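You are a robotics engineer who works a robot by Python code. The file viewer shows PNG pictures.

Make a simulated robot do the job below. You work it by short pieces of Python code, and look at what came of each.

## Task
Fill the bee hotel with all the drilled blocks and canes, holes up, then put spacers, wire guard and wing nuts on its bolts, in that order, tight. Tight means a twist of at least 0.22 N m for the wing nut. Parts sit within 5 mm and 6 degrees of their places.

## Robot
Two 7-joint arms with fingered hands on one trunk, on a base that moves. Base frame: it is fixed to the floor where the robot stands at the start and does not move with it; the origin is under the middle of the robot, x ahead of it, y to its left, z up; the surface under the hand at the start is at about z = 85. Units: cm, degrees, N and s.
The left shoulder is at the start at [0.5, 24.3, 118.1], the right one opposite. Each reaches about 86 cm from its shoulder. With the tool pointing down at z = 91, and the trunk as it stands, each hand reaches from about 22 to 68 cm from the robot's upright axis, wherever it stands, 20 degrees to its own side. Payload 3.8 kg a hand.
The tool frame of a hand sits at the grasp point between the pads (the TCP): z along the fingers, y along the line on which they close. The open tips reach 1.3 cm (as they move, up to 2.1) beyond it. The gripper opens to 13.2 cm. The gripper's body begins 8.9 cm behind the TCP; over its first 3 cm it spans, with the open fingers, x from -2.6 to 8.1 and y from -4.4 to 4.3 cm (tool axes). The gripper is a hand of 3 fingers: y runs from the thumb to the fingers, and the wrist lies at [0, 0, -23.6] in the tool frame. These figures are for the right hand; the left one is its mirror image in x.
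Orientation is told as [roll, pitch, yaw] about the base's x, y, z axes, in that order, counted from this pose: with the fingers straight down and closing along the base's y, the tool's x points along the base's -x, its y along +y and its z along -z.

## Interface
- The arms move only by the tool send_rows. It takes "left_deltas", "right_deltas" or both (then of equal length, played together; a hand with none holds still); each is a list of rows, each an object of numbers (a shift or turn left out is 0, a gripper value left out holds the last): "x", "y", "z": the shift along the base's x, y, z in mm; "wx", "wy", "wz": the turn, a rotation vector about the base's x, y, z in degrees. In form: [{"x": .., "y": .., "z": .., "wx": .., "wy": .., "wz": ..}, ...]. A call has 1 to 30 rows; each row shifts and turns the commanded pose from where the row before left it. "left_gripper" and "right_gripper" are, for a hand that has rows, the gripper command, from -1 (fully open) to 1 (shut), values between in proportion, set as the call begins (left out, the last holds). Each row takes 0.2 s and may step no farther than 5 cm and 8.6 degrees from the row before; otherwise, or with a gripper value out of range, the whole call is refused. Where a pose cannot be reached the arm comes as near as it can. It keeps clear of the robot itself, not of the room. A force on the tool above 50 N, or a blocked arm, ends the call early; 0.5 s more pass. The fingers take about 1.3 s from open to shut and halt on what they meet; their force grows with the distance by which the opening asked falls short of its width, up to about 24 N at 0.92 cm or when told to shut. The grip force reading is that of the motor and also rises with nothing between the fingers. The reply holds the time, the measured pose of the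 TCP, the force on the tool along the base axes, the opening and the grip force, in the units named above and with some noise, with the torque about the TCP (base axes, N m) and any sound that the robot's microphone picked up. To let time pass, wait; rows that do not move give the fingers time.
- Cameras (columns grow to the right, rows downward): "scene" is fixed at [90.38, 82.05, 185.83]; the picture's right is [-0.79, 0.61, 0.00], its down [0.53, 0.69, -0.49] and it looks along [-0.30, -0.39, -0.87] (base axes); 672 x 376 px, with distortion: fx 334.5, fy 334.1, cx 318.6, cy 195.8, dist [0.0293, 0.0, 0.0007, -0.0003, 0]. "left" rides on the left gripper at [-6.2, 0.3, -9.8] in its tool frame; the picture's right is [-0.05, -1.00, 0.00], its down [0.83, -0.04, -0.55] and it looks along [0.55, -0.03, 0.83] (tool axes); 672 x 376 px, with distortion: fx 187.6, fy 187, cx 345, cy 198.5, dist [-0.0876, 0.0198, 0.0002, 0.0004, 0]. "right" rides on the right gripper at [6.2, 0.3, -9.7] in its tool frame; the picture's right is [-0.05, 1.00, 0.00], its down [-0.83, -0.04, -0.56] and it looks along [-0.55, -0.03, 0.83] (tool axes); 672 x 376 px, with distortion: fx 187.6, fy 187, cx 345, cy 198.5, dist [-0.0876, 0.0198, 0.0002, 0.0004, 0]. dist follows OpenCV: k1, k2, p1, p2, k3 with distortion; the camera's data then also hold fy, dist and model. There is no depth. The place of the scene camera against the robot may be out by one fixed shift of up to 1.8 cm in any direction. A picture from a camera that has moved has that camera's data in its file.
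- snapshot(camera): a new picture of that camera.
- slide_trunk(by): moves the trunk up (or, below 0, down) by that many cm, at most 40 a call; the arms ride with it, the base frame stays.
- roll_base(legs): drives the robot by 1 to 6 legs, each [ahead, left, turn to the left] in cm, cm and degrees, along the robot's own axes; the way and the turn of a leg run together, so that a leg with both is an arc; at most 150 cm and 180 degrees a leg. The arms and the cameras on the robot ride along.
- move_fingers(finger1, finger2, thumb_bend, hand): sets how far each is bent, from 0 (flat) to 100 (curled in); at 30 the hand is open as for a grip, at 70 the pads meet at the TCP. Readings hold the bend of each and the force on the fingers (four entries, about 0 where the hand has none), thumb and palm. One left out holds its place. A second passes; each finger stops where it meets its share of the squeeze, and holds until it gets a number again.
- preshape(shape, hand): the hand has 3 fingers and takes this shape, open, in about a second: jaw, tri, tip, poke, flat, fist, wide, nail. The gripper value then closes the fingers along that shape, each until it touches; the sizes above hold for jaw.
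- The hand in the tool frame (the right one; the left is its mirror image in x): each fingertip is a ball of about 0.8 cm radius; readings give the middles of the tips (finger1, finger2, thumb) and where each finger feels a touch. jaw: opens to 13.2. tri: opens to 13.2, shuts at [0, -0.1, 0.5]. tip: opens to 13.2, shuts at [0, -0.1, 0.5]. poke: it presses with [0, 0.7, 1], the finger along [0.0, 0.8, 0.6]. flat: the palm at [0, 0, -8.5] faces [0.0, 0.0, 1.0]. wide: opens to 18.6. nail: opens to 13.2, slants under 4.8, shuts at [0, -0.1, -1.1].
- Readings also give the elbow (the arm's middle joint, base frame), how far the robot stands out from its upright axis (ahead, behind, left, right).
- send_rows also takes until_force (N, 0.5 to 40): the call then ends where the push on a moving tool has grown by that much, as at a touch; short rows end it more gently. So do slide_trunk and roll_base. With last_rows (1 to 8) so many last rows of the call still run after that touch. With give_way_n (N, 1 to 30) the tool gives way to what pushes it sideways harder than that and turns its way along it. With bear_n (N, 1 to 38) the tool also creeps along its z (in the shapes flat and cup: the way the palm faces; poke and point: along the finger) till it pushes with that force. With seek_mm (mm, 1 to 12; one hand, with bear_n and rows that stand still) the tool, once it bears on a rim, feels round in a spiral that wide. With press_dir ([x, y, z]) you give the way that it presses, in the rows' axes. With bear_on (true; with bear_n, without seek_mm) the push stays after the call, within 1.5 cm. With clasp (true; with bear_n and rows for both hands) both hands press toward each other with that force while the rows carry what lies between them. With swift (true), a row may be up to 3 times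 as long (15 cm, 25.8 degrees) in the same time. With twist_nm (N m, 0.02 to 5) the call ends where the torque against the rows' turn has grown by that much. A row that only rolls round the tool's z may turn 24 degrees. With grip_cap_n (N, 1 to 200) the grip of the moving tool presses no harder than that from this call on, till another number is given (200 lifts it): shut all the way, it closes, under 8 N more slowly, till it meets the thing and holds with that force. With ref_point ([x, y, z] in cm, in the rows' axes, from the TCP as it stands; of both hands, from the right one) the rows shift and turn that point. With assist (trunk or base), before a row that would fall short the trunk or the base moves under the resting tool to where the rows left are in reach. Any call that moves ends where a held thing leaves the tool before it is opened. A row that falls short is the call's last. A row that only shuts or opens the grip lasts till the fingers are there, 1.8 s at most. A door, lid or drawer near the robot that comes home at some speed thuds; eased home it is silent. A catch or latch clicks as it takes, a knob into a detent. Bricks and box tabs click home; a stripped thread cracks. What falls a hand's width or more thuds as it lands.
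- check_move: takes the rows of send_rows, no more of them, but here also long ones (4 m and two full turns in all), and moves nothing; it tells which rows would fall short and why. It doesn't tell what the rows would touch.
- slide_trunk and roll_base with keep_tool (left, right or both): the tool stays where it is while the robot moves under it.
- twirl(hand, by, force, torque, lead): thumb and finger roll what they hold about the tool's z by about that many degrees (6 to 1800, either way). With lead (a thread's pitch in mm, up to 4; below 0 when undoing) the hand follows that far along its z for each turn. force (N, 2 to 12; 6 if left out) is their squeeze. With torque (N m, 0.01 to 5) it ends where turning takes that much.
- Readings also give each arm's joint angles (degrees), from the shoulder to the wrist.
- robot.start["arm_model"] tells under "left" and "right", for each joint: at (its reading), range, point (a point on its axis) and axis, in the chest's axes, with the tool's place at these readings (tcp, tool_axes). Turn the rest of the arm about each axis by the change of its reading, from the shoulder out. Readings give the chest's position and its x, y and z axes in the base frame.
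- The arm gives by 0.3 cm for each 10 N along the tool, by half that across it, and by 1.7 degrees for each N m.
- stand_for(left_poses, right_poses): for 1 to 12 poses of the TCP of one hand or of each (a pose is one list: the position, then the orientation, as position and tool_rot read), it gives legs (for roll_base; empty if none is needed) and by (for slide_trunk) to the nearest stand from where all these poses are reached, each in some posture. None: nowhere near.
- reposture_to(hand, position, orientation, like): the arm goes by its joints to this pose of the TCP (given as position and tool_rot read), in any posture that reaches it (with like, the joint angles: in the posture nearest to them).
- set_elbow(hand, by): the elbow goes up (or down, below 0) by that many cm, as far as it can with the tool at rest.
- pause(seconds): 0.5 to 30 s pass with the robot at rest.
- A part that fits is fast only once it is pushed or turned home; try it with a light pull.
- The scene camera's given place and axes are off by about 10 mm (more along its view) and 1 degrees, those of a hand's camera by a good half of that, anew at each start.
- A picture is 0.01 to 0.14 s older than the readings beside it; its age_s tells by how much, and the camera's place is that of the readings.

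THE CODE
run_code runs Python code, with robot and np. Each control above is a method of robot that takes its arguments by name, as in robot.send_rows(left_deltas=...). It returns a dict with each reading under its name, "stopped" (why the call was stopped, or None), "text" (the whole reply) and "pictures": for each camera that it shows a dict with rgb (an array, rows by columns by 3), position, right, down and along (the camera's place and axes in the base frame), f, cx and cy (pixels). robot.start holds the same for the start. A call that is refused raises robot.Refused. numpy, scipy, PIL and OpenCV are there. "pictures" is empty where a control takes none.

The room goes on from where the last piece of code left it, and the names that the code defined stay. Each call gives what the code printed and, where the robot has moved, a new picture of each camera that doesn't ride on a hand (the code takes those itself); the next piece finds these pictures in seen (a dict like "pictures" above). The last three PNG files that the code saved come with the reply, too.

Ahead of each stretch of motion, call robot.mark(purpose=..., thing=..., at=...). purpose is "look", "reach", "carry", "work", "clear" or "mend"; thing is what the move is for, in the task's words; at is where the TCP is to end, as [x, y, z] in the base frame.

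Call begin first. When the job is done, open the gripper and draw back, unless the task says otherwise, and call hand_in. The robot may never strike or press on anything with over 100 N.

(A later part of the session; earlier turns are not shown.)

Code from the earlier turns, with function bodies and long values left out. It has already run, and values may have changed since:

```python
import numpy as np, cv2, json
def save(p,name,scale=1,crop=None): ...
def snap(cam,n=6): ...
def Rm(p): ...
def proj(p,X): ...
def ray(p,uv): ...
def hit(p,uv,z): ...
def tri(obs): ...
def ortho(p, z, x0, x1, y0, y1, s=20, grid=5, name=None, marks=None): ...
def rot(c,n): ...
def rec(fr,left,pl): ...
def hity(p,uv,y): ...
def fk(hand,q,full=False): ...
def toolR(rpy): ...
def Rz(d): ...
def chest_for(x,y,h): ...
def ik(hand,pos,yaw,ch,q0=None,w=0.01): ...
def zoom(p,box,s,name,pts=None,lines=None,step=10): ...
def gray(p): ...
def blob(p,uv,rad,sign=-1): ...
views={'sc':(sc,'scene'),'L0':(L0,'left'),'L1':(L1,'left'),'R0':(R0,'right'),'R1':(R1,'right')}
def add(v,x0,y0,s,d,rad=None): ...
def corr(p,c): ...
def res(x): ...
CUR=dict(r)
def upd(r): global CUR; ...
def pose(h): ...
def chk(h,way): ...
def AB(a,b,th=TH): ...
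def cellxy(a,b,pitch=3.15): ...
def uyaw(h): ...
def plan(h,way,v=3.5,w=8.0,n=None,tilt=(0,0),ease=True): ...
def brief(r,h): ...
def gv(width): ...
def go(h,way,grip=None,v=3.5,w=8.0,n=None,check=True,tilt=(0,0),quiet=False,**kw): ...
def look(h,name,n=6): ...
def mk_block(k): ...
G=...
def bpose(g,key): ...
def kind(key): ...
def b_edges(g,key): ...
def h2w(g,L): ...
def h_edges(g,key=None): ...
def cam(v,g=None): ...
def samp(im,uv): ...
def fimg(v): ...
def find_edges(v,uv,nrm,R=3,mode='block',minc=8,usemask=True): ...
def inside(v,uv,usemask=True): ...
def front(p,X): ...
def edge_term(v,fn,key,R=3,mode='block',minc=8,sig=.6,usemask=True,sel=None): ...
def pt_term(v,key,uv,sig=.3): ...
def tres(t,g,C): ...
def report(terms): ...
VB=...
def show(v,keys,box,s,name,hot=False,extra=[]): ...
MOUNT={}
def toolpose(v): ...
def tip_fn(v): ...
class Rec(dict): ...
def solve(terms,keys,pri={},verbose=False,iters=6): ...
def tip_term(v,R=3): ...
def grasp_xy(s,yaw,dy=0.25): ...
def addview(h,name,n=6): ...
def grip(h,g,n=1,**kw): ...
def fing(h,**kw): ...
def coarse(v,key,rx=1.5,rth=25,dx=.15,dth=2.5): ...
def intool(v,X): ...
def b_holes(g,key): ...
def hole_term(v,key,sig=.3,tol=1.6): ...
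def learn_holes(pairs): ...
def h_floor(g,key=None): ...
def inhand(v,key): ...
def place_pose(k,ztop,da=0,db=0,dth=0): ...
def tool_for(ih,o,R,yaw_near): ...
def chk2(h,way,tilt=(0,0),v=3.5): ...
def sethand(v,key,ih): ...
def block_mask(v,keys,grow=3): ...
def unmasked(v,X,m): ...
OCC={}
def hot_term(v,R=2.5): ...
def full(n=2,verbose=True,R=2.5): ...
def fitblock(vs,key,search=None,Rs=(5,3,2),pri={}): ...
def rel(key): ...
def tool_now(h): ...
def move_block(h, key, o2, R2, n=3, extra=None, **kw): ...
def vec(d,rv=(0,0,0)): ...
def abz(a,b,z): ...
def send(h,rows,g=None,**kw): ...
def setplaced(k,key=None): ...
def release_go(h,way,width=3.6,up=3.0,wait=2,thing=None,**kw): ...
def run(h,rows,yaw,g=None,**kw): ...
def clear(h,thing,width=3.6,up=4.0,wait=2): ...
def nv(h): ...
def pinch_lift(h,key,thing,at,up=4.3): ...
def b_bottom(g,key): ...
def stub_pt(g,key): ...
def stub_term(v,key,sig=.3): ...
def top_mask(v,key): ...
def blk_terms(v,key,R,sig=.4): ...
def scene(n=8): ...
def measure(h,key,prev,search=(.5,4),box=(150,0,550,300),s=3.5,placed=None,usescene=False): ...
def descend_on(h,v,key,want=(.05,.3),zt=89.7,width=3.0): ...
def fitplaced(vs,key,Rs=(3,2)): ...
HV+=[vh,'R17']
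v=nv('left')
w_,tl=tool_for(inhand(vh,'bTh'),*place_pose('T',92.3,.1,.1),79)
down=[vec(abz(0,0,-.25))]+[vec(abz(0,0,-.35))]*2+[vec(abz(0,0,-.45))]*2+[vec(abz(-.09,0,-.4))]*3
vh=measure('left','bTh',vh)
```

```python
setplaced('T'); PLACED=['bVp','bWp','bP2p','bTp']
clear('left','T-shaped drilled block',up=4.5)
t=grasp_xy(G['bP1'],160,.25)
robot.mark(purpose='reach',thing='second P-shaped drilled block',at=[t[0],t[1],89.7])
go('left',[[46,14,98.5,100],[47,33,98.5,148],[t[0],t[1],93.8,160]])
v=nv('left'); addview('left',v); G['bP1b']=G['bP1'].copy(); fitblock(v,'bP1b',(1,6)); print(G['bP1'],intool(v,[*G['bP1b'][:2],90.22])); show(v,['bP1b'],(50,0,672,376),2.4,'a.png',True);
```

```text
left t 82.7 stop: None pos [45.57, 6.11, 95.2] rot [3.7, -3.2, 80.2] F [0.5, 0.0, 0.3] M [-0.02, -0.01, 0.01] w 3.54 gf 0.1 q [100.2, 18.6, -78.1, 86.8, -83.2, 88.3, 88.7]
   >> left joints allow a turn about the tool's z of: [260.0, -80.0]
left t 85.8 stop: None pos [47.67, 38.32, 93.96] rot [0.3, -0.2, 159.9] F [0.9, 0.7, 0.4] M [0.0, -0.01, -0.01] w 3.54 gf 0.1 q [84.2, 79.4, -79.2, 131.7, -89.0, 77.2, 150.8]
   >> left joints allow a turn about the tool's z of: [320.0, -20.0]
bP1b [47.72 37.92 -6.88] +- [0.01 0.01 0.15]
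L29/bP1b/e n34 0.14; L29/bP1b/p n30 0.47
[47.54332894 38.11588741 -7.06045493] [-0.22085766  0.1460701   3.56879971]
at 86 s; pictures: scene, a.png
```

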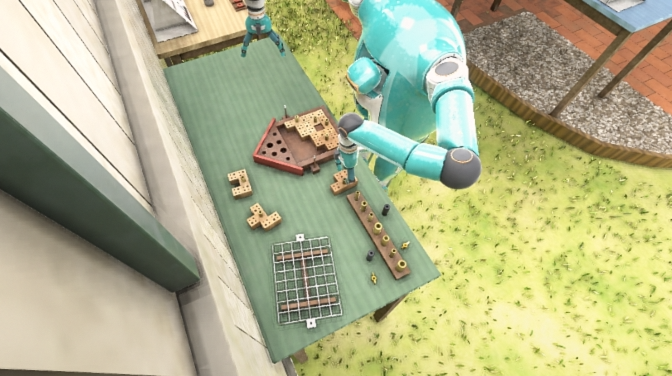

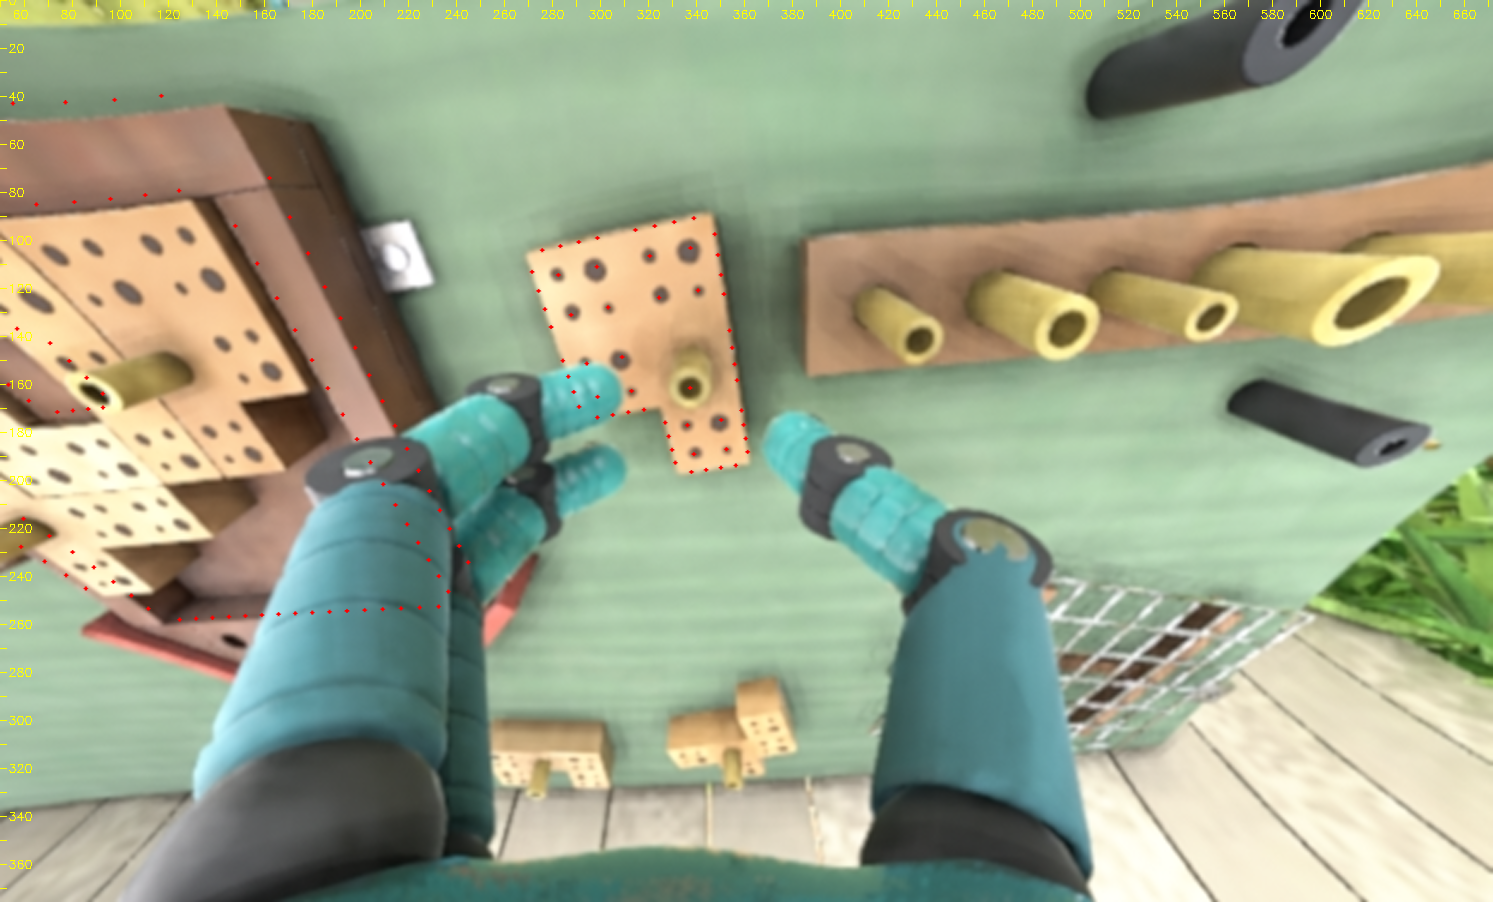

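```python
VB[v]=['bP1']; OCC[v]=PLACED; HV.append(v); VB['L24']=['bT','bP1']; VB['L25']=['bT']; VB['L20']=['bP2']
G['v'+v][:]=0
terms=full(2,verbose=['zb','hot','inn','right','left','zr','bP1','v'+v],R=4)
terms=full(1,verbose=['zb','hot','inn','right','left','zr','bP1','v'+v])
print(intool(v,[*G['bP1'][:2],90.22]))
```

```text
zb [87.82] +- [0.11]
hot [ 45.19  14.17 -10.79] +- [0.02 0.02 0.06]
inn [9.64] +- [0.01]
zr [88.42] +- [0.11]
left [ 0.02 -0.42  0.09  0.34  0.63 -0.04] +- [0.07 0.06 0.06 0.04 0.07 0.1 ]
right [ 0.36  0.43  0.24 -0.11  0.04 -0.08] +- [0.04 0.05 0.06 0.03 0.06 0.1 ]
bP1 [47.58 38.07 -7.12] +- [0.03 0.03 0.11]
vL29 [-0.03  0.12 -0.1   0.08 -0.08 -0.06] +- [0.09 0.08 0.07 0.06 0.05 0.05]
zb [87.82] +- [0.11]
hot [ 45.19  14.17 -10.8 ] +- [0.02 0.02 0.06]
inn [9.64] +- [0.01]
zr [88.41] +- [0.11]
left [ 0.   -0.44  0.08  0.33  0.63 -0.04] +- [0.07 0.06 0.06 0.04 0.07 0.1 ]
right [ 0.32  0.43  0.26 -0.11  0.05 -0.08] +- [0.04 0.05 0.06 0.03 0.06 0.1 ]
bP1 [47.58 38.08 -7.12] +- [0.03 0.03 0.11]
vL29 [-0.05  0.05 -0.11  0.08 -0.07 -0.07] +- [0.09 0.07 0.07 0.06 0.05 0.05]
[-0.41315258  0.03679691  3.56833133]
at 86 s; pictures: none, as the robot has not moved
```

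```python
def toolpose(v):
    p,h=views[v]
    if 'v'+v in G: p=corr(p,G['v'+v])
    T=Rm(p).T@MOUNT[h][1]; return p['position']-T@MOUNT[h][0],T
print(intool(v,[*G['bP1'][:2],90.22]))
for vv,kk in [('L21','bP2h'),('L26','bTh')]: pass
print([ (vv,intool(vv,stub_pt(G,kk)[0]).round(2)) for vv,kk in [('L23','bP2h'),('L28','bTh'),('R17','bWh'),('R11','bVh')]])
v2=descend_on('left',v,'bP1',want=(.0,.25))
vh=pinch_lift('left','bP1x','second P-shaped drilled block',[52.2,8,90.8],up=6.5)
w_,tl=tool_for(inhand(vh,'bP1h'),*place_pose('P1',92.3,0,.15),66); print(np.round(w_,2),np.round(tl,2))
```

```text
[-0.29638223  0.09784733  3.5813534 ]
[('L23', array([-0.17,  0.28, -0.77])), ('L28', array([-0.16,  0.43, -0.68])), ('R17', array([-0.02,  0.26, -0.5 ])), ('R11', array([ 0.22,  0.41, -0.73]))]
left t 87.0 stop: None pos [47.42, 38.46, 89.49] rot [0.2, -0.3, 159.8] F [0.3, -1.0, 0.0] M [0.02, -0.01, 0.05] w 3.02 gf 0.0 q [80.3, 77.2, -83.5, 131.0, -96.0, 73.0, 152.2]
   >> left joints allow a turn about the tool's z of: [320.0, -20.0]
bP1x [47.63 38.09 -7.23] +- [0.01 0.01 0.13]
L30/bP1x/e n31 0.24; L30/bP1x/p n20 0.43
stub in tool [ 0.08  0.21 -0.79]
left t 88.7 stop: None pos [47.43, 38.45, 89.53] rot [0.2, -0.2, 159.8] F [-0.1, 0.2, 0.3] M [0.02, 0.01, -0.01] w 0.49 gf 4.6 q [80.3, 77.2, -83.5, 131.1, -96.0, 73.0, 152.2]
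   >> left joints allow a turn about the tool's z of: [320.0, -20.0]
   tips [[-1.09, 0.69, 0.48], [1.24, 1.17, 0.56], [-0.09, -1.4, 0.45]] ff [0.6, 0.3, 0.0, 0.1, 0.3, 0.0]
Traceback (most recent call last):
  File "code56", line 10, in <module>
    vh=pinch_lift('left','bP1x','second P-shaped drilled block',[52.2,8,90.8],up=6.5)
  File "code38", line 13, in pinch_lift
    if not (CUR[h+'_finger forces'][4]>2 and CUR[h+'_fingertips'][0][1]>.5): raise RuntimeError('grip?')
                                                                             ^^^^^^^^^^^^^^^^^^^^^^^^^^^
RuntimeError: grip?
at 89 s; pictures: scene, a.png
```

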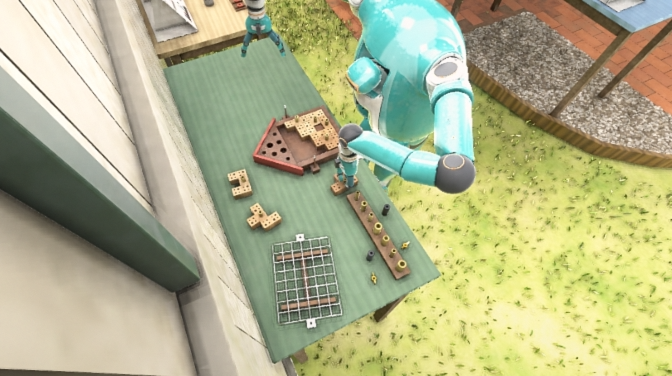

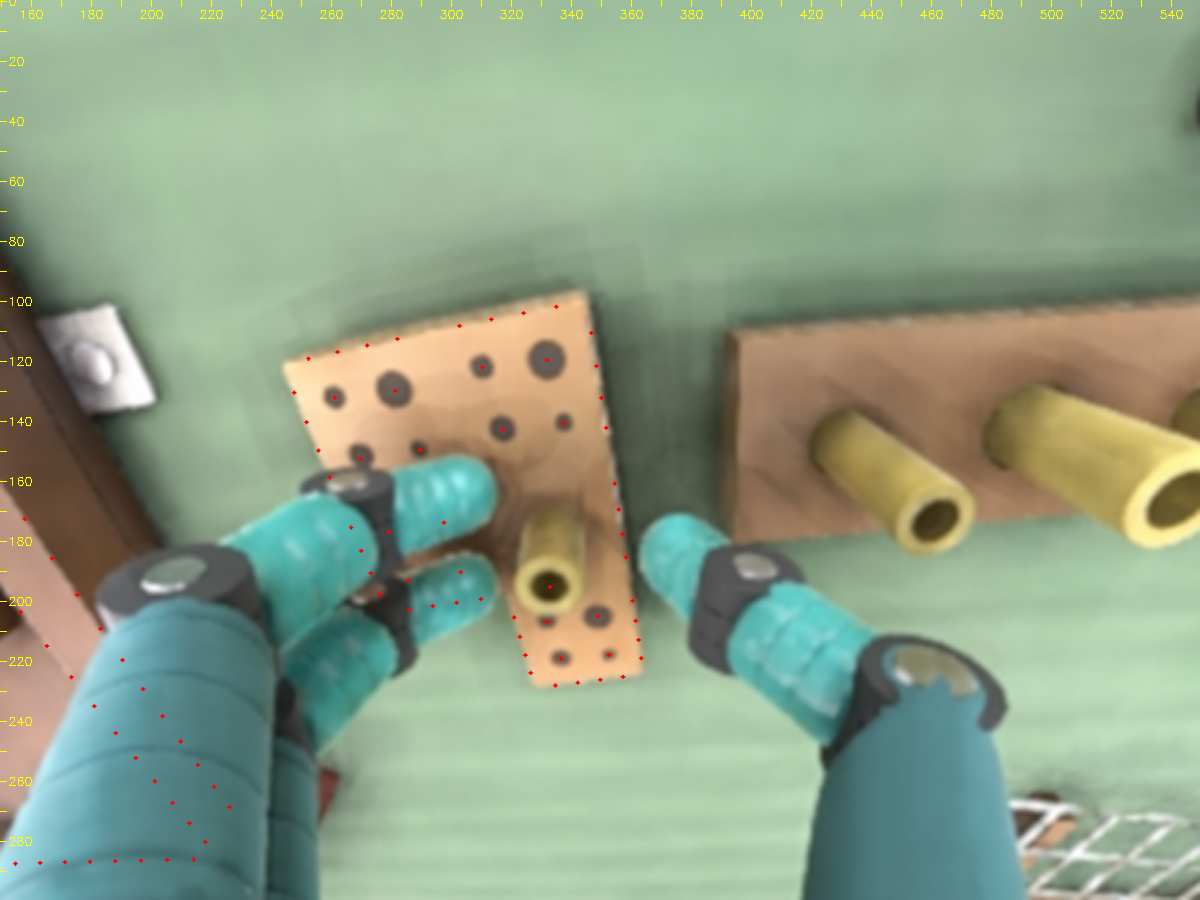

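```python
def lift_block(h,key,thing,at,up=6.5):
    k=kind(key); robot.mark(purpose='carry',thing=thing,at=at)
    send(h,[vec([0,0,up*f]) for f in (.08,.17,.25,.28,.22)],1); print(CUR[h+'_fingertips'],CUR[h+'_finger forces'])
    v=nv(h); addview(h,v); kh='b'+k+'h'; G[kh]=np.array([*G[key][:3],87.8+up,0,0]); OCC[v]=[kh]; fitblock(v,kh,(.8,8)); print('in hand',inhand(v,kh)[0].round(2))
    show(v,[kh],(150,0,550,300),3,'a.png',True); return v
grip('left',1,n=3)
assert CUR['left_finger forces'][4]>3
vh=lift_block('left','bP1x','second P-shaped drilled block',[52.2,8,90.8])
w_,tl=tool_for(inhand(vh,'bP1h'),*place_pose('P1',92.3,0,.15),66); print(np.round(w_,2),np.round(tl,2))
```

```text
left t 89.8 stop: None pos [47.44, 38.46, 89.52] rot [0.2, -0.2, 159.8] F [0.7, 0.1, -0.2] M [-0.03, 0.02, 0.0] w 0.2 gf 6.3 q [80.3, 77.2, -83.5, 131.1, -96.0, 73.0, 152.2]
   >> left joints allow a turn about the tool's z of: [320.0, -20.0]
   tips [[-1.19, 0.33, 0.39], [1.11, 1.13, 0.66], [-0.04, -1.07, 0.4]] ff [1.6, 4.5, 0.1, 0.0, 4.6, 0.0]
left t 91.3 stop: None pos [47.33, 38.54, 96.23] rot [0.2, -0.2, 159.8] F [-0.1, -0.3, -0.9] M [-0.02, -0.01, 0.0] w 0.25 gf 7.6 q [86.5, 81.1, -77.9, 132.5, -85.5, 78.9, 150.1]
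   >> left joints allow a turn about the tool's z of: [320.0, -20.0]
[[-1.19, 0.33, 0.39], [1.11, 1.13, 0.66], [-0.03, -0.98, 0.27]] [2.1, 7.1, 0.1, 0.1, 6.5, 0.1]
bP1h [47.63 38.2  -5.08 94.38  6.62 -2.93] +- [0.01 0.01 0.16 0.03 0.25 0.25]
L31/bP1h/e n23 0.59; L31/bP1h/p n22 0.17; L31/bP1hb/e n8 0.09; L31/bP1hs/p n2 0.04
in hand [-0.02  0.09  1.63]
[52.43  7.94 93.9  64.19] [3.64 6.5 ]
at 91 s; pictures: scene, a.png
```

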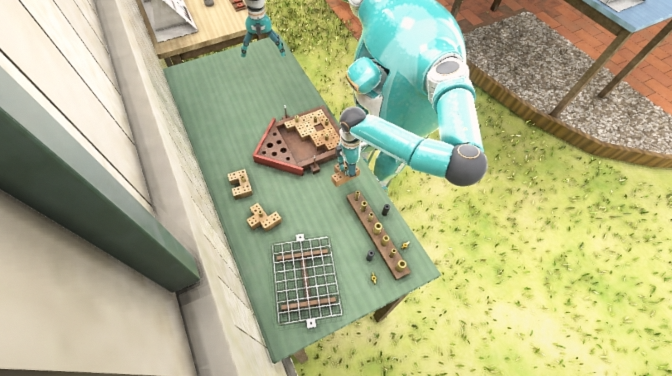

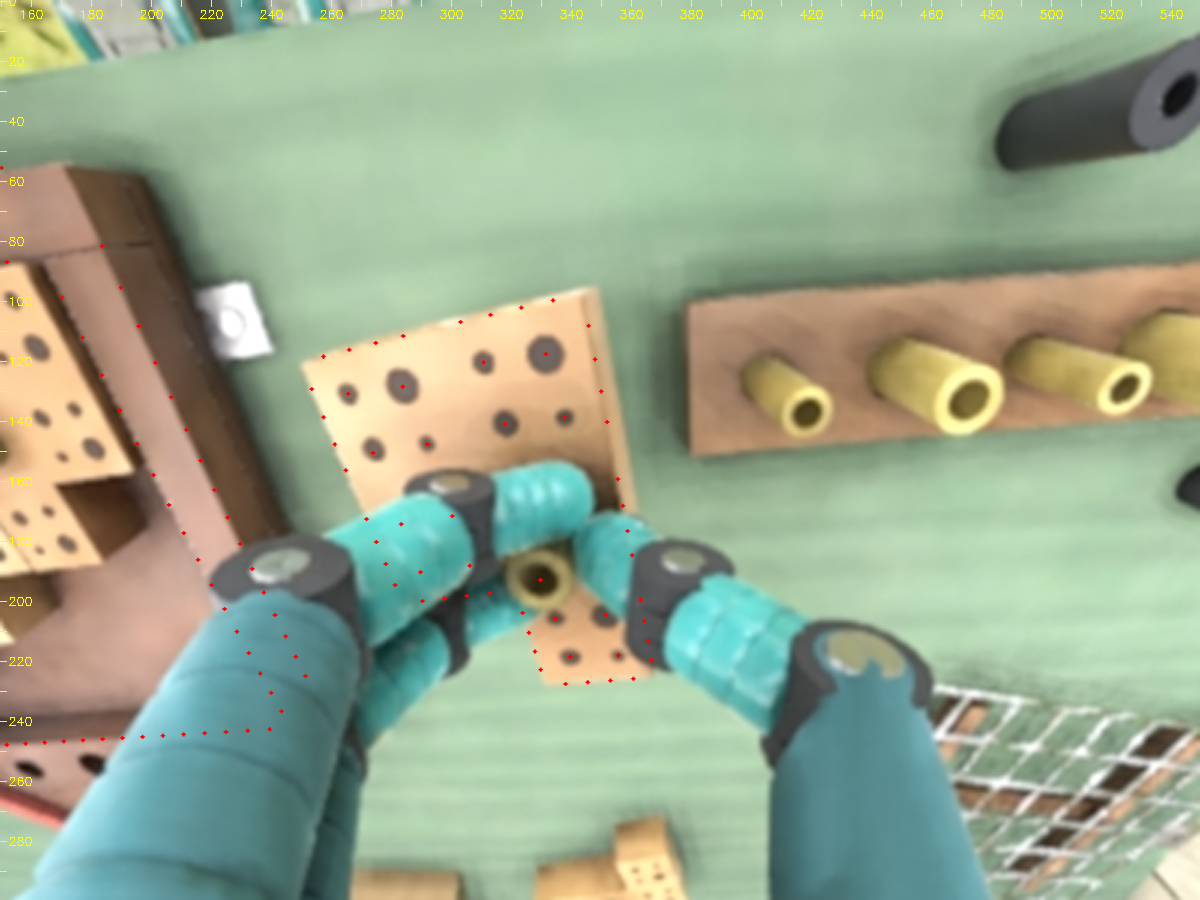

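```python
go('left',[[47.5,34.5,100.5,147],[50,18,101,90],[w_[0]-.2,w_[1]+1.2,97.8,w_[3]+2],w_],tilt=tl)
print(CUR['left_fingertips'],CUR['left_finger forces'])
vh=measure('left','bP1h',vh,search=(.6,8))
```

```text
left t 95.1 stop: None pos [52.48, 7.87, 93.74] rot [7.3, -0.3, 63.9] F [-0.5, -0.3, -1.0] M [-0.01, -0.01, 0.03] w 0.13 gf 7.8 q [96.2, 19.8, -77.3, 73.6, -83.3, 90.0, 57.2]
   >> left joints allow a turn about the tool's z of: [230.0, -150.0]
[[-1.29, 0.23, 0.49], [1.23, 1.01, 0.47], [-0.03, -0.98, 0.27]] [2.4, 7.4, 0.1, 0.0, 6.6, 0.0]
bP1h [  52.12    7.81 -100.37   92.05   -3.58   -1.17] +- [0.01 0.01 0.15 0.02 0.25 0.29]
L32/bP1h/e n19 0.15; L32/bP1h/p n24 0.12; L32/bP1hb/e n8 0.52; L32/bP1hs/p n2 0.11
vL32 [ 0.03 -0.04  0.07  0.02  0.01  0.03] +- [0.08 0.08 0.07 0.03 0.03 0.03]
L32/hot/e n21 0.49; L32/bVp/p n32 0.22; L32/bWp/p n20 0.58; L32/bP2p/p n20 0.33; L32/bTp/p n6 0.15
bP1h [  52.12    7.77 -100.36   92.03   -3.55   -1.11] +- [0.01 0.01 0.16 0.02 0.25 0.29]
L32/bP1h/e n19 0.18; L32/bP1h/p n24 0.17; L32/bP1hb/e n8 0.48; L32/bP1hs/p n2 0.07
bP1h off a,b: [ 0.02 -0.19] ztop 92.03 tilt/yaw [-3.3 -1.7  0.4]
at 95 s; pictures: scene, a.png
```

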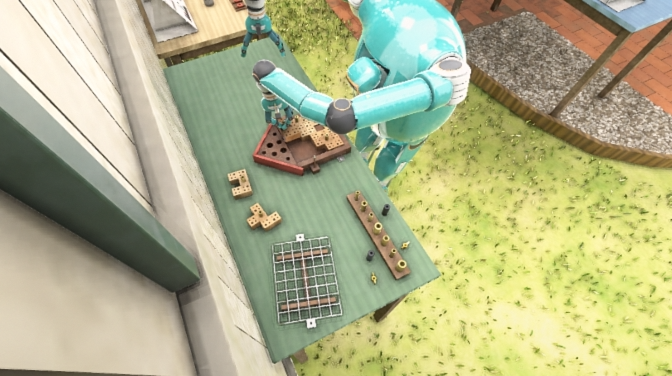

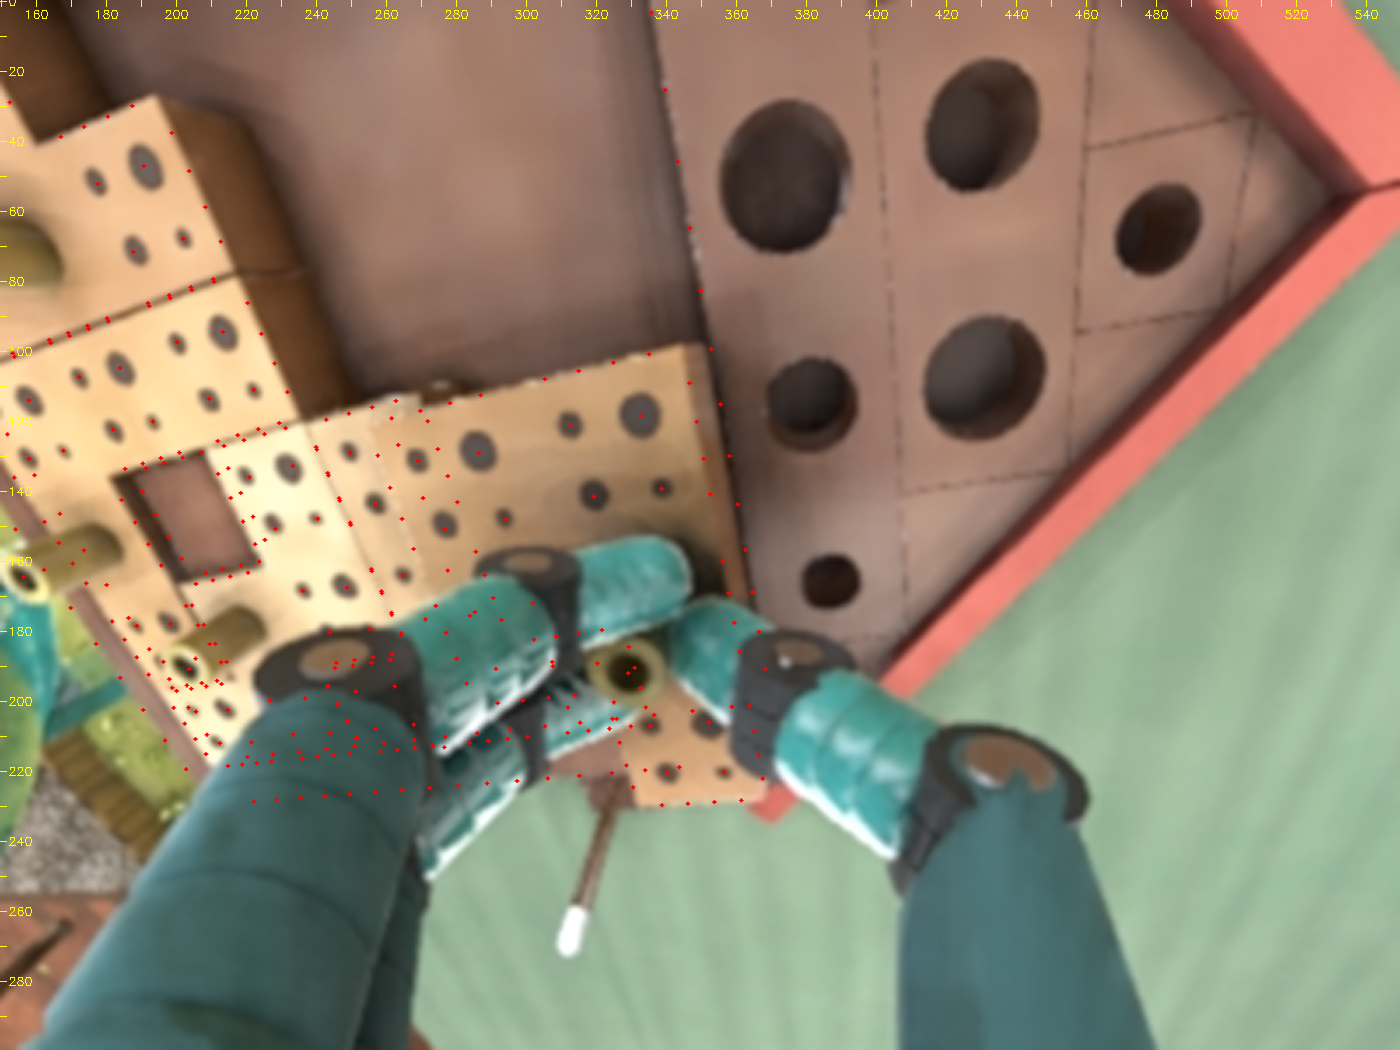

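```python
move_block('left','bP1h',*place_pose('P1',91.95,0.0,0.15),n=3)
vh=measure('left','bP1h',vh,search=(.5,4))
```

```text
left t 95.9 stop: None pos [52.69, 8.17, 93.75] rot [10.1, -3.2, 63.5] F [-0.2, -0.3, -0.3] M [0.0, 0.01, 0.03] w 0.13 gf 8.5 q [97.2, 17.2, -78.3, 68.9, -82.1, 93.3, 55.1]
   >> left joints allow a turn about the tool's z of: [220.0, -120.0]
bP1h [  52.28    8.08 -100.84   92.      0.04    0.25] +- [0.01 0.01 0.15 0.02 0.24 0.27]
L33/bP1h/e n22 0.33; L33/bP1h/p n24 0.14; L33/bP1hb/e n8 0.07; L33/bP1hs/p n2 0.08
vL33 [-0.    0.02  0.05 -0.1  -0.06  0.07] +- [0.08 0.08 0.07 0.03 0.03 0.03]
L33/hot/e n23 0.34; L33/bVp/p n30 0.26; L33/bWp/p n16 0.36; L33/bP2p/p n26 0.32; L33/bTp/p n8 0.12
bP1h [  52.17    8.14 -100.8    91.93    0.06    0.28] +- [0.01 0.01 0.15 0.02 0.24 0.27]
L33/bP1h/e n21 0.31; L33/bP1h/p n24 0.14; L33/bP1hb/e n8 0.09; L33/bP1hs/p n2 0.07
bP1h off a,b: [0.   0.19] ztop 91.93 tilt/yaw [0.  0.3 0. ]
at 96 s; pictures: scene, a.png
```

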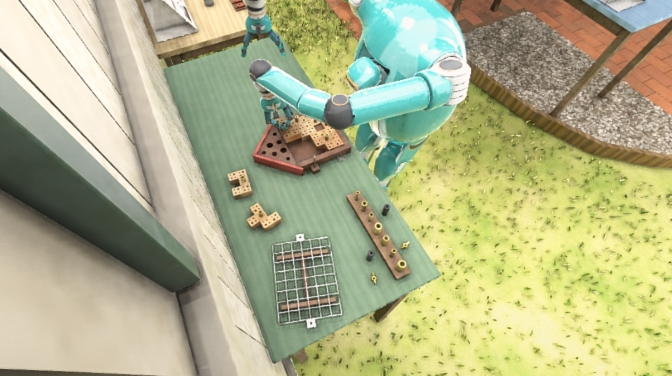

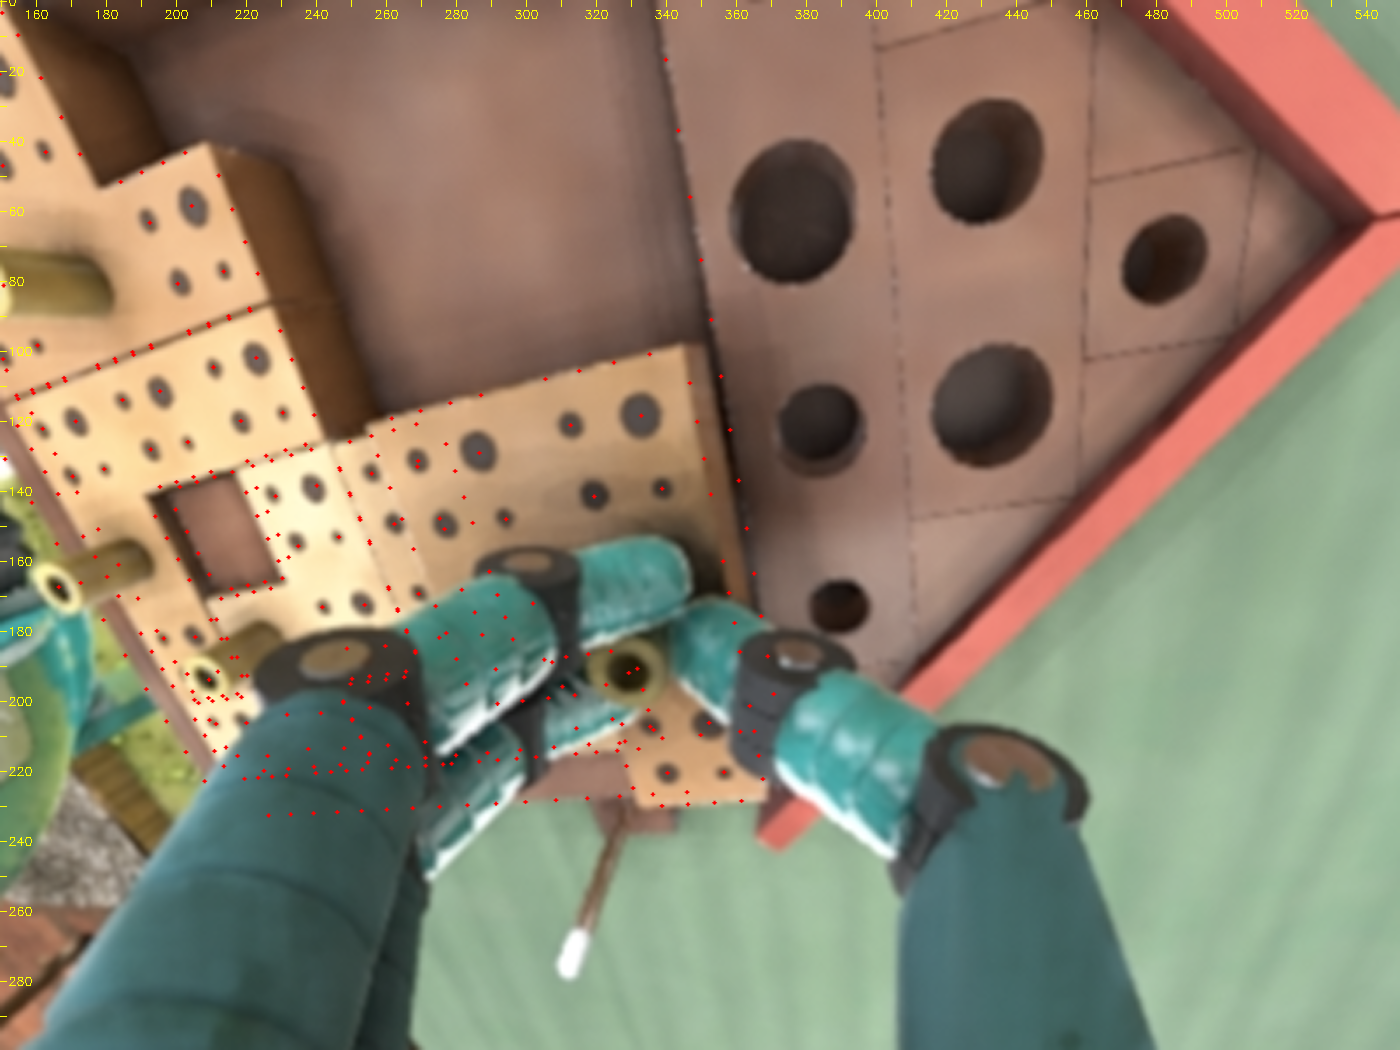

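```python
rows=[vec(abz(.05,0,-.1)),vec(abz(0,0,-.25)),vec(abz(-.08,0,-.15)),vec(abz(0,0,-.3)),vec(abz(0,0,-.4)),vec(abz(0,0,-.45)),vec(abz(0,-.05,-.45))]+[vec(abz(0,-.09,-.35))]*3
send('left',rows,until_force=2.5)
vh=measure('left','bP1h',vh)
```

```text
left t 98.6 stop: stopped in row 10 (left hand): the force on the tool changed by as much as was asked; the commanded pose now lies on the row's line, as far along as the tool got pos [52.51, 7.87, 90.72] rot [10.1, -3.3, 63.5] F [0.3, 1.6, 0.5] M [-0.01, 0.0, -0.02] w 0.16 gf 7.9 q [94.9, 15.6, -79.9, 67.4, -83.9, 90.9, 54.5]
   >> left joints allow a turn about the tool's z of: [220.0, -120.0]
   >> stopped in row 10 (left hand): the force on the tool changed by as much as was asked; the commanded pose now lies on the row's line, as far along as the tool got
bP1h [ 52.17   7.85 -99.94  88.97  -0.07  -0.33] +- [0.01 0.01 0.15 0.02 0.24 0.29]
L34/bP1h/e n25 0.31; L34/bP1h/p n24 0.15; L34/bP1hb/e n6 0.79; L34/bP1hs/p n2 0.15
vL34 [-0.02 -0.06  0.01 -0.11 -0.06 -0.01] +- [0.08 0.07 0.07 0.02 0.03 0.03]
L34/hot/e n19 0.28; L34/bVp/p n28 0.33; L34/bWp/p n18 0.54; L34/bP2p/p n16 0.36; L34/bTp/p n10 0.12
bP1h [ 52.1    7.94 -99.88  88.97  -0.06  -0.44] +- [0.01 0.01 0.15 0.02 0.24 0.29]
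L34/bP1h/e n24 0.30; L34/bP1h/p n24 0.14; L34/bP1hb/e n5 0.30; L34/bP1hs/p n2 0.14
bP1h off a,b: [-0.04 -0.03] ztop 88.97 tilt/yaw [ 0.  -0.4  0.9]
at 99 s; pictures: scene, a.png
```

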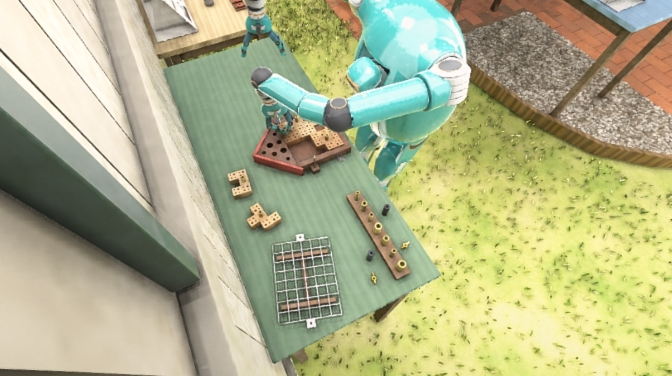

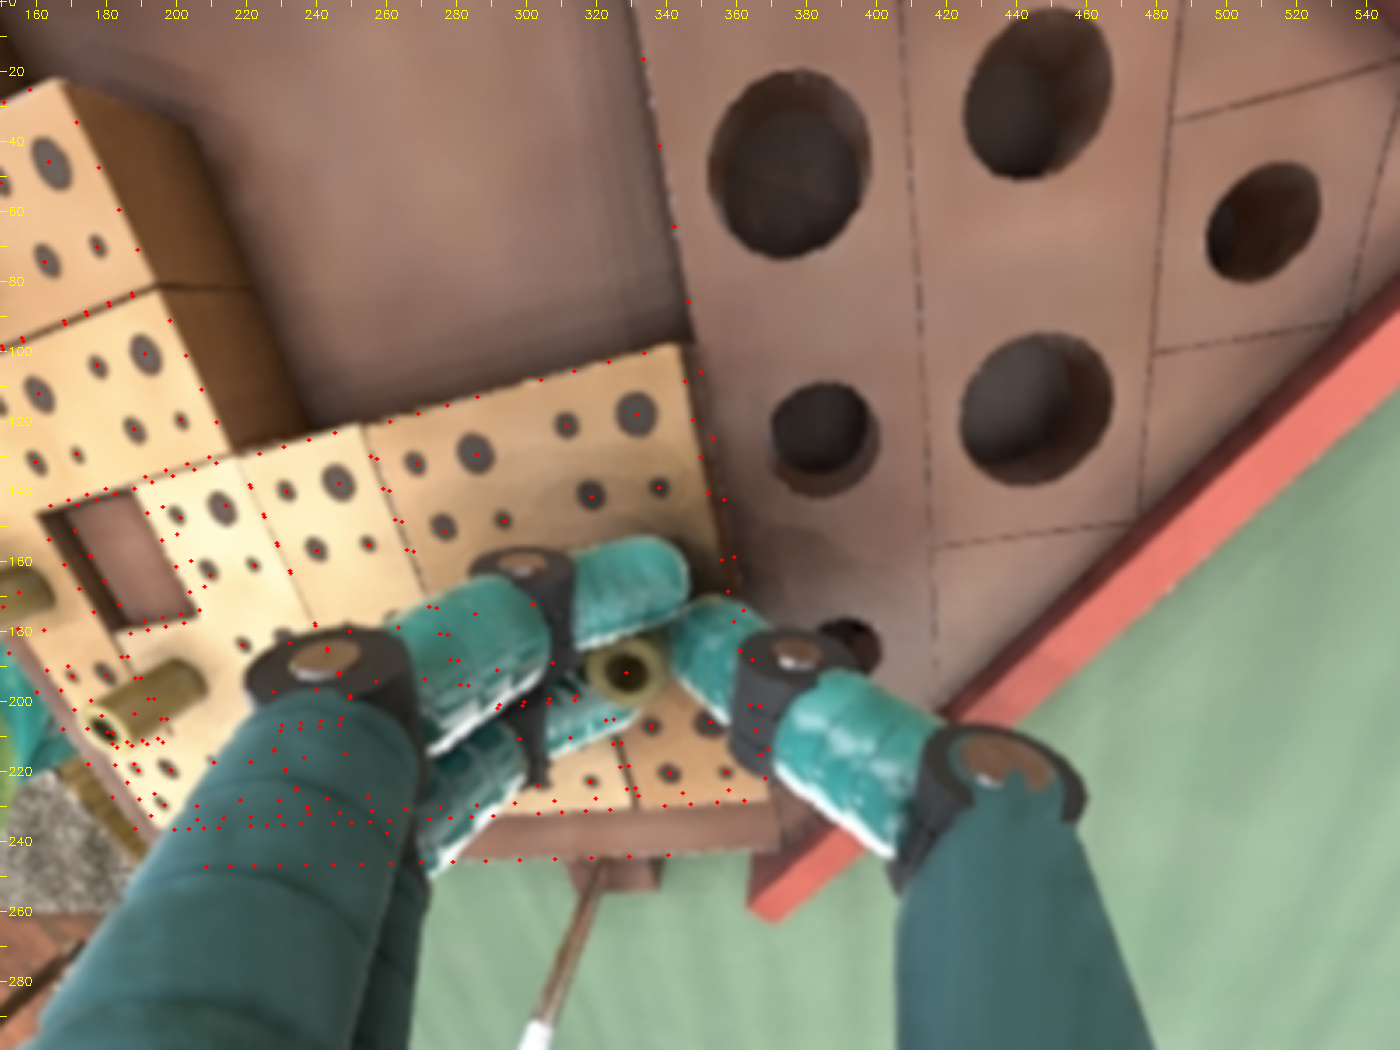

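```python
setplaced('P1'); PLACED=['bVp','bWp','bP2p','bTp','bP1p']
clear('left','second P-shaped drilled block',up=5.5)
t=grasp_xy(G['bF'],90,.25)
robot.mark(purpose='reach',thing='F-shaped drilled block',at=[t[0],t[1],89.7])
r=upd(robot.roll_base(legs=[[4.5,0,0]])); brief(r,'left'); print(r['robot x, y, heading'])
go('left',[[68,21,97.5,78],[t[0],t[1],93.8,90]])
v=nv('left'); addview('left',v); G['bF2']=G['bF'].copy(); fitblock(v,'bF2',(1,6)); print(G['bF'],intool(v,[*G['bF2'][:2],90.22])); show(v,['bF2','bU'],(50,0,672,376),2.4,'a.png',True);
```

```text
left t 100.9 stop: None pos [52.5, 7.98, 96.19] rot [10.0, -3.2, 63.5] F [0.4, -0.2, 0.7] M [-0.03, 0.05, 0.0] w 3.72 gf 0.0 q [99.3, 17.7, -77.1, 69.0, -80.5, 95.2, 55.5]
   >> left joints allow a turn about the tool's z of: [220.0, -120.0]
left t 102.4 stop: None pos [56.78, 7.13, 96.22] rot [10.0, -3.3, 63.5] F [0.2, 0.2, 0.0] M [0.0, -0.03, -0.01] w 3.72 gf 0.1 q [99.4, 17.6, -77.0, 69.0, -80.5, 95.2, 55.5]
[14.94, 20.37, -10.6]
left t 104.9 stop: None pos [77.67, 31.65, 93.67] rot [0.0, 0.0, 90.0] F [-0.4, -0.1, -0.4] M [-0.02, 0.0, 0.01] w 3.72 gf 0.1 q [88.9, 44.9, -76.7, 58.6, -86.5, 85.2, 42.2]
   >> left joints allow a turn about the tool's z of: [210.0, -130.0]
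bF2 [77.44 31.53 -0.3 ] +- [0.01 0.01 0.13]
L35/bF2/e n43 0.21; L35/bF2/p n34 0.40
[77.387926   31.53160008 -0.16568003] [-0.23175357  0.24763111  3.53675222]
at 105 s; pictures: scene, a.png
```

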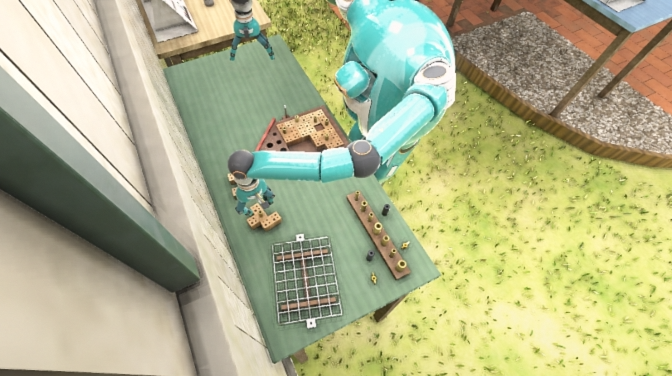

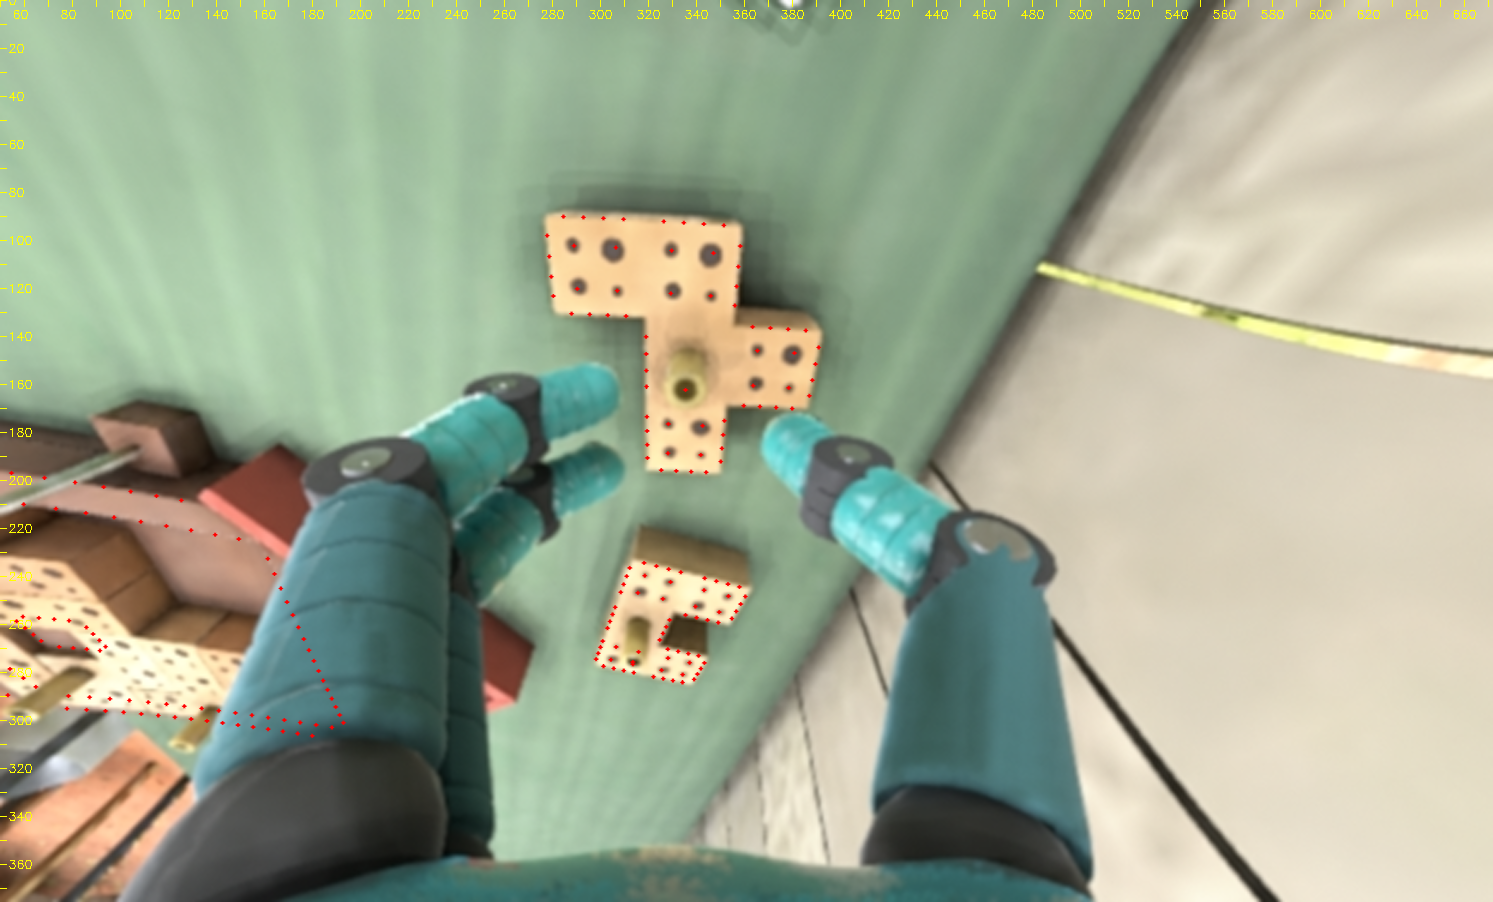

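```python
def pinch(h,v,X,want=(-.15,.28),width=.15,cap=7.9,firm=True):
    p,T=tool_now(h); s=intool(v,X); d=T@np.array([s[0]-want[0],(s[1]-want[1])*.7,0]); d[2]=0
    if np.linalg.norm(d)<.06: d*=0
    rows=([vec(d)] if d.any() else [])+[{}]
    r=send(h,rows+[{}]*2,gv(width),grip_cap_n=cap); print('   tips',r[h+'_fingertips'],'ff',r[h+'_finger forces'])
    if firm: grip(h,1,n=2)
v2=descend_on('left',v,'bF2',want=(-.15,.28))
pinch('left',v2,[*G['bF2x'][:2],90.22])
assert CUR['left_finger forces'][4]>3
vh=lift_block('left','bF2x','F-shaped drilled block',[47.6,18.6,90.8])
w_,tl=tool_for(inhand(vh,'bFh'),*place_pose('F',92.3,.2,0),79); print(np.round(w_,2),np.round(tl,2))
```

```text
left t 106.0 stop: None pos [77.72, 31.55, 89.91] rot [0.0, -0.1, 90.0] F [-0.5, -0.2, -0.1] M [0.01, 0.0, -0.02] w 3.08 gf 0.0 q [85.8, 43.2, -77.6, 57.2, -87.9, 81.7, 41.7]
   >> left joints allow a turn about the tool's z of: [210.0, -130.0]
bF2x [77.49 31.52 -0.37] +- [0.01 0.01 0.12]
L36/bF2x/e n38 0.26; L36/bF2x/p n24 0.33
stub in tool [-0.18  0.25 -0.5 ]
left t 108.0 stop: None pos [77.73, 31.55, 89.89] rot [0.0, -0.1, 90.0] F [0.6, 0.1, 0.7] M [-0.01, 0.03, 0.0] w 0.51 gf 6.0 q [85.8, 43.2, -77.6, 57.2, -87.9, 81.6, 41.7]
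   >> left joints allow a turn about the tool's z of: [210.0, -130.0]
   tips [[-1.21, 0.59, 0.49], [1.14, 1.09, 0.41], [0.0, -0.99, 0.33]] ff [3.1, 3.8, 0.0, 0.0, 4.6, 0.1]
left t 108.6 stop: None pos [77.73, 31.54, 89.88] rot [0.0, -0.1, 90.0] F [-0.3, 0.2, 0.0] M [0.0, 0.03, 0.01] w 0.55 gf 5.6 q [85.8, 43.2, -77.6, 57.2, -87.9, 81.6, 41.7]
   >> left joints allow a turn about the tool's z of: [210.0, -130.0]
   tips [[-1.21, 0.59, 0.49], [1.14, 1.09, 0.41], [0.02, -1.07, 0.27]] ff [2.7, 3.6, 0.0, 0.0, 4.0, 0.0]
left t 110.1 stop: None pos [77.74, 31.66, 96.34] rot [0.0, 0.0, 90.0] F [-0.2, -0.7, -0.8] M [-0.01, -0.01, 0.04] w 0.36 gf 7.8 q [90.9, 45.7, -76.0, 58.7, -85.8, 87.6, 42.2]
   >> left joints allow a turn about the tool's z of: [210.0, -130.0]
[[-1.21, 0.59, 0.49], [1.14, 1.09, 0.41], [0.06, -1.03, 0.35]] [3.5, 5.2, 0.0, 0.1, 6.1, 0.0]
bFh [77.58 31.3   2.25 94.24 -2.54 -4.49] +- [0.01 0.01 0.12 0.02 0.28 0.27]
L37/bFh/e n29 0.18; L37/bFh/p n28 0.13; L37/bFhb/e n4 0.25; L37/bFhs/p n2 0.06
in hand [-0.03  0.14  1.91]
[48.1  18.38 94.19 77.09] [3.19 3.74]
at 110 s; pictures: scene, a.png
```

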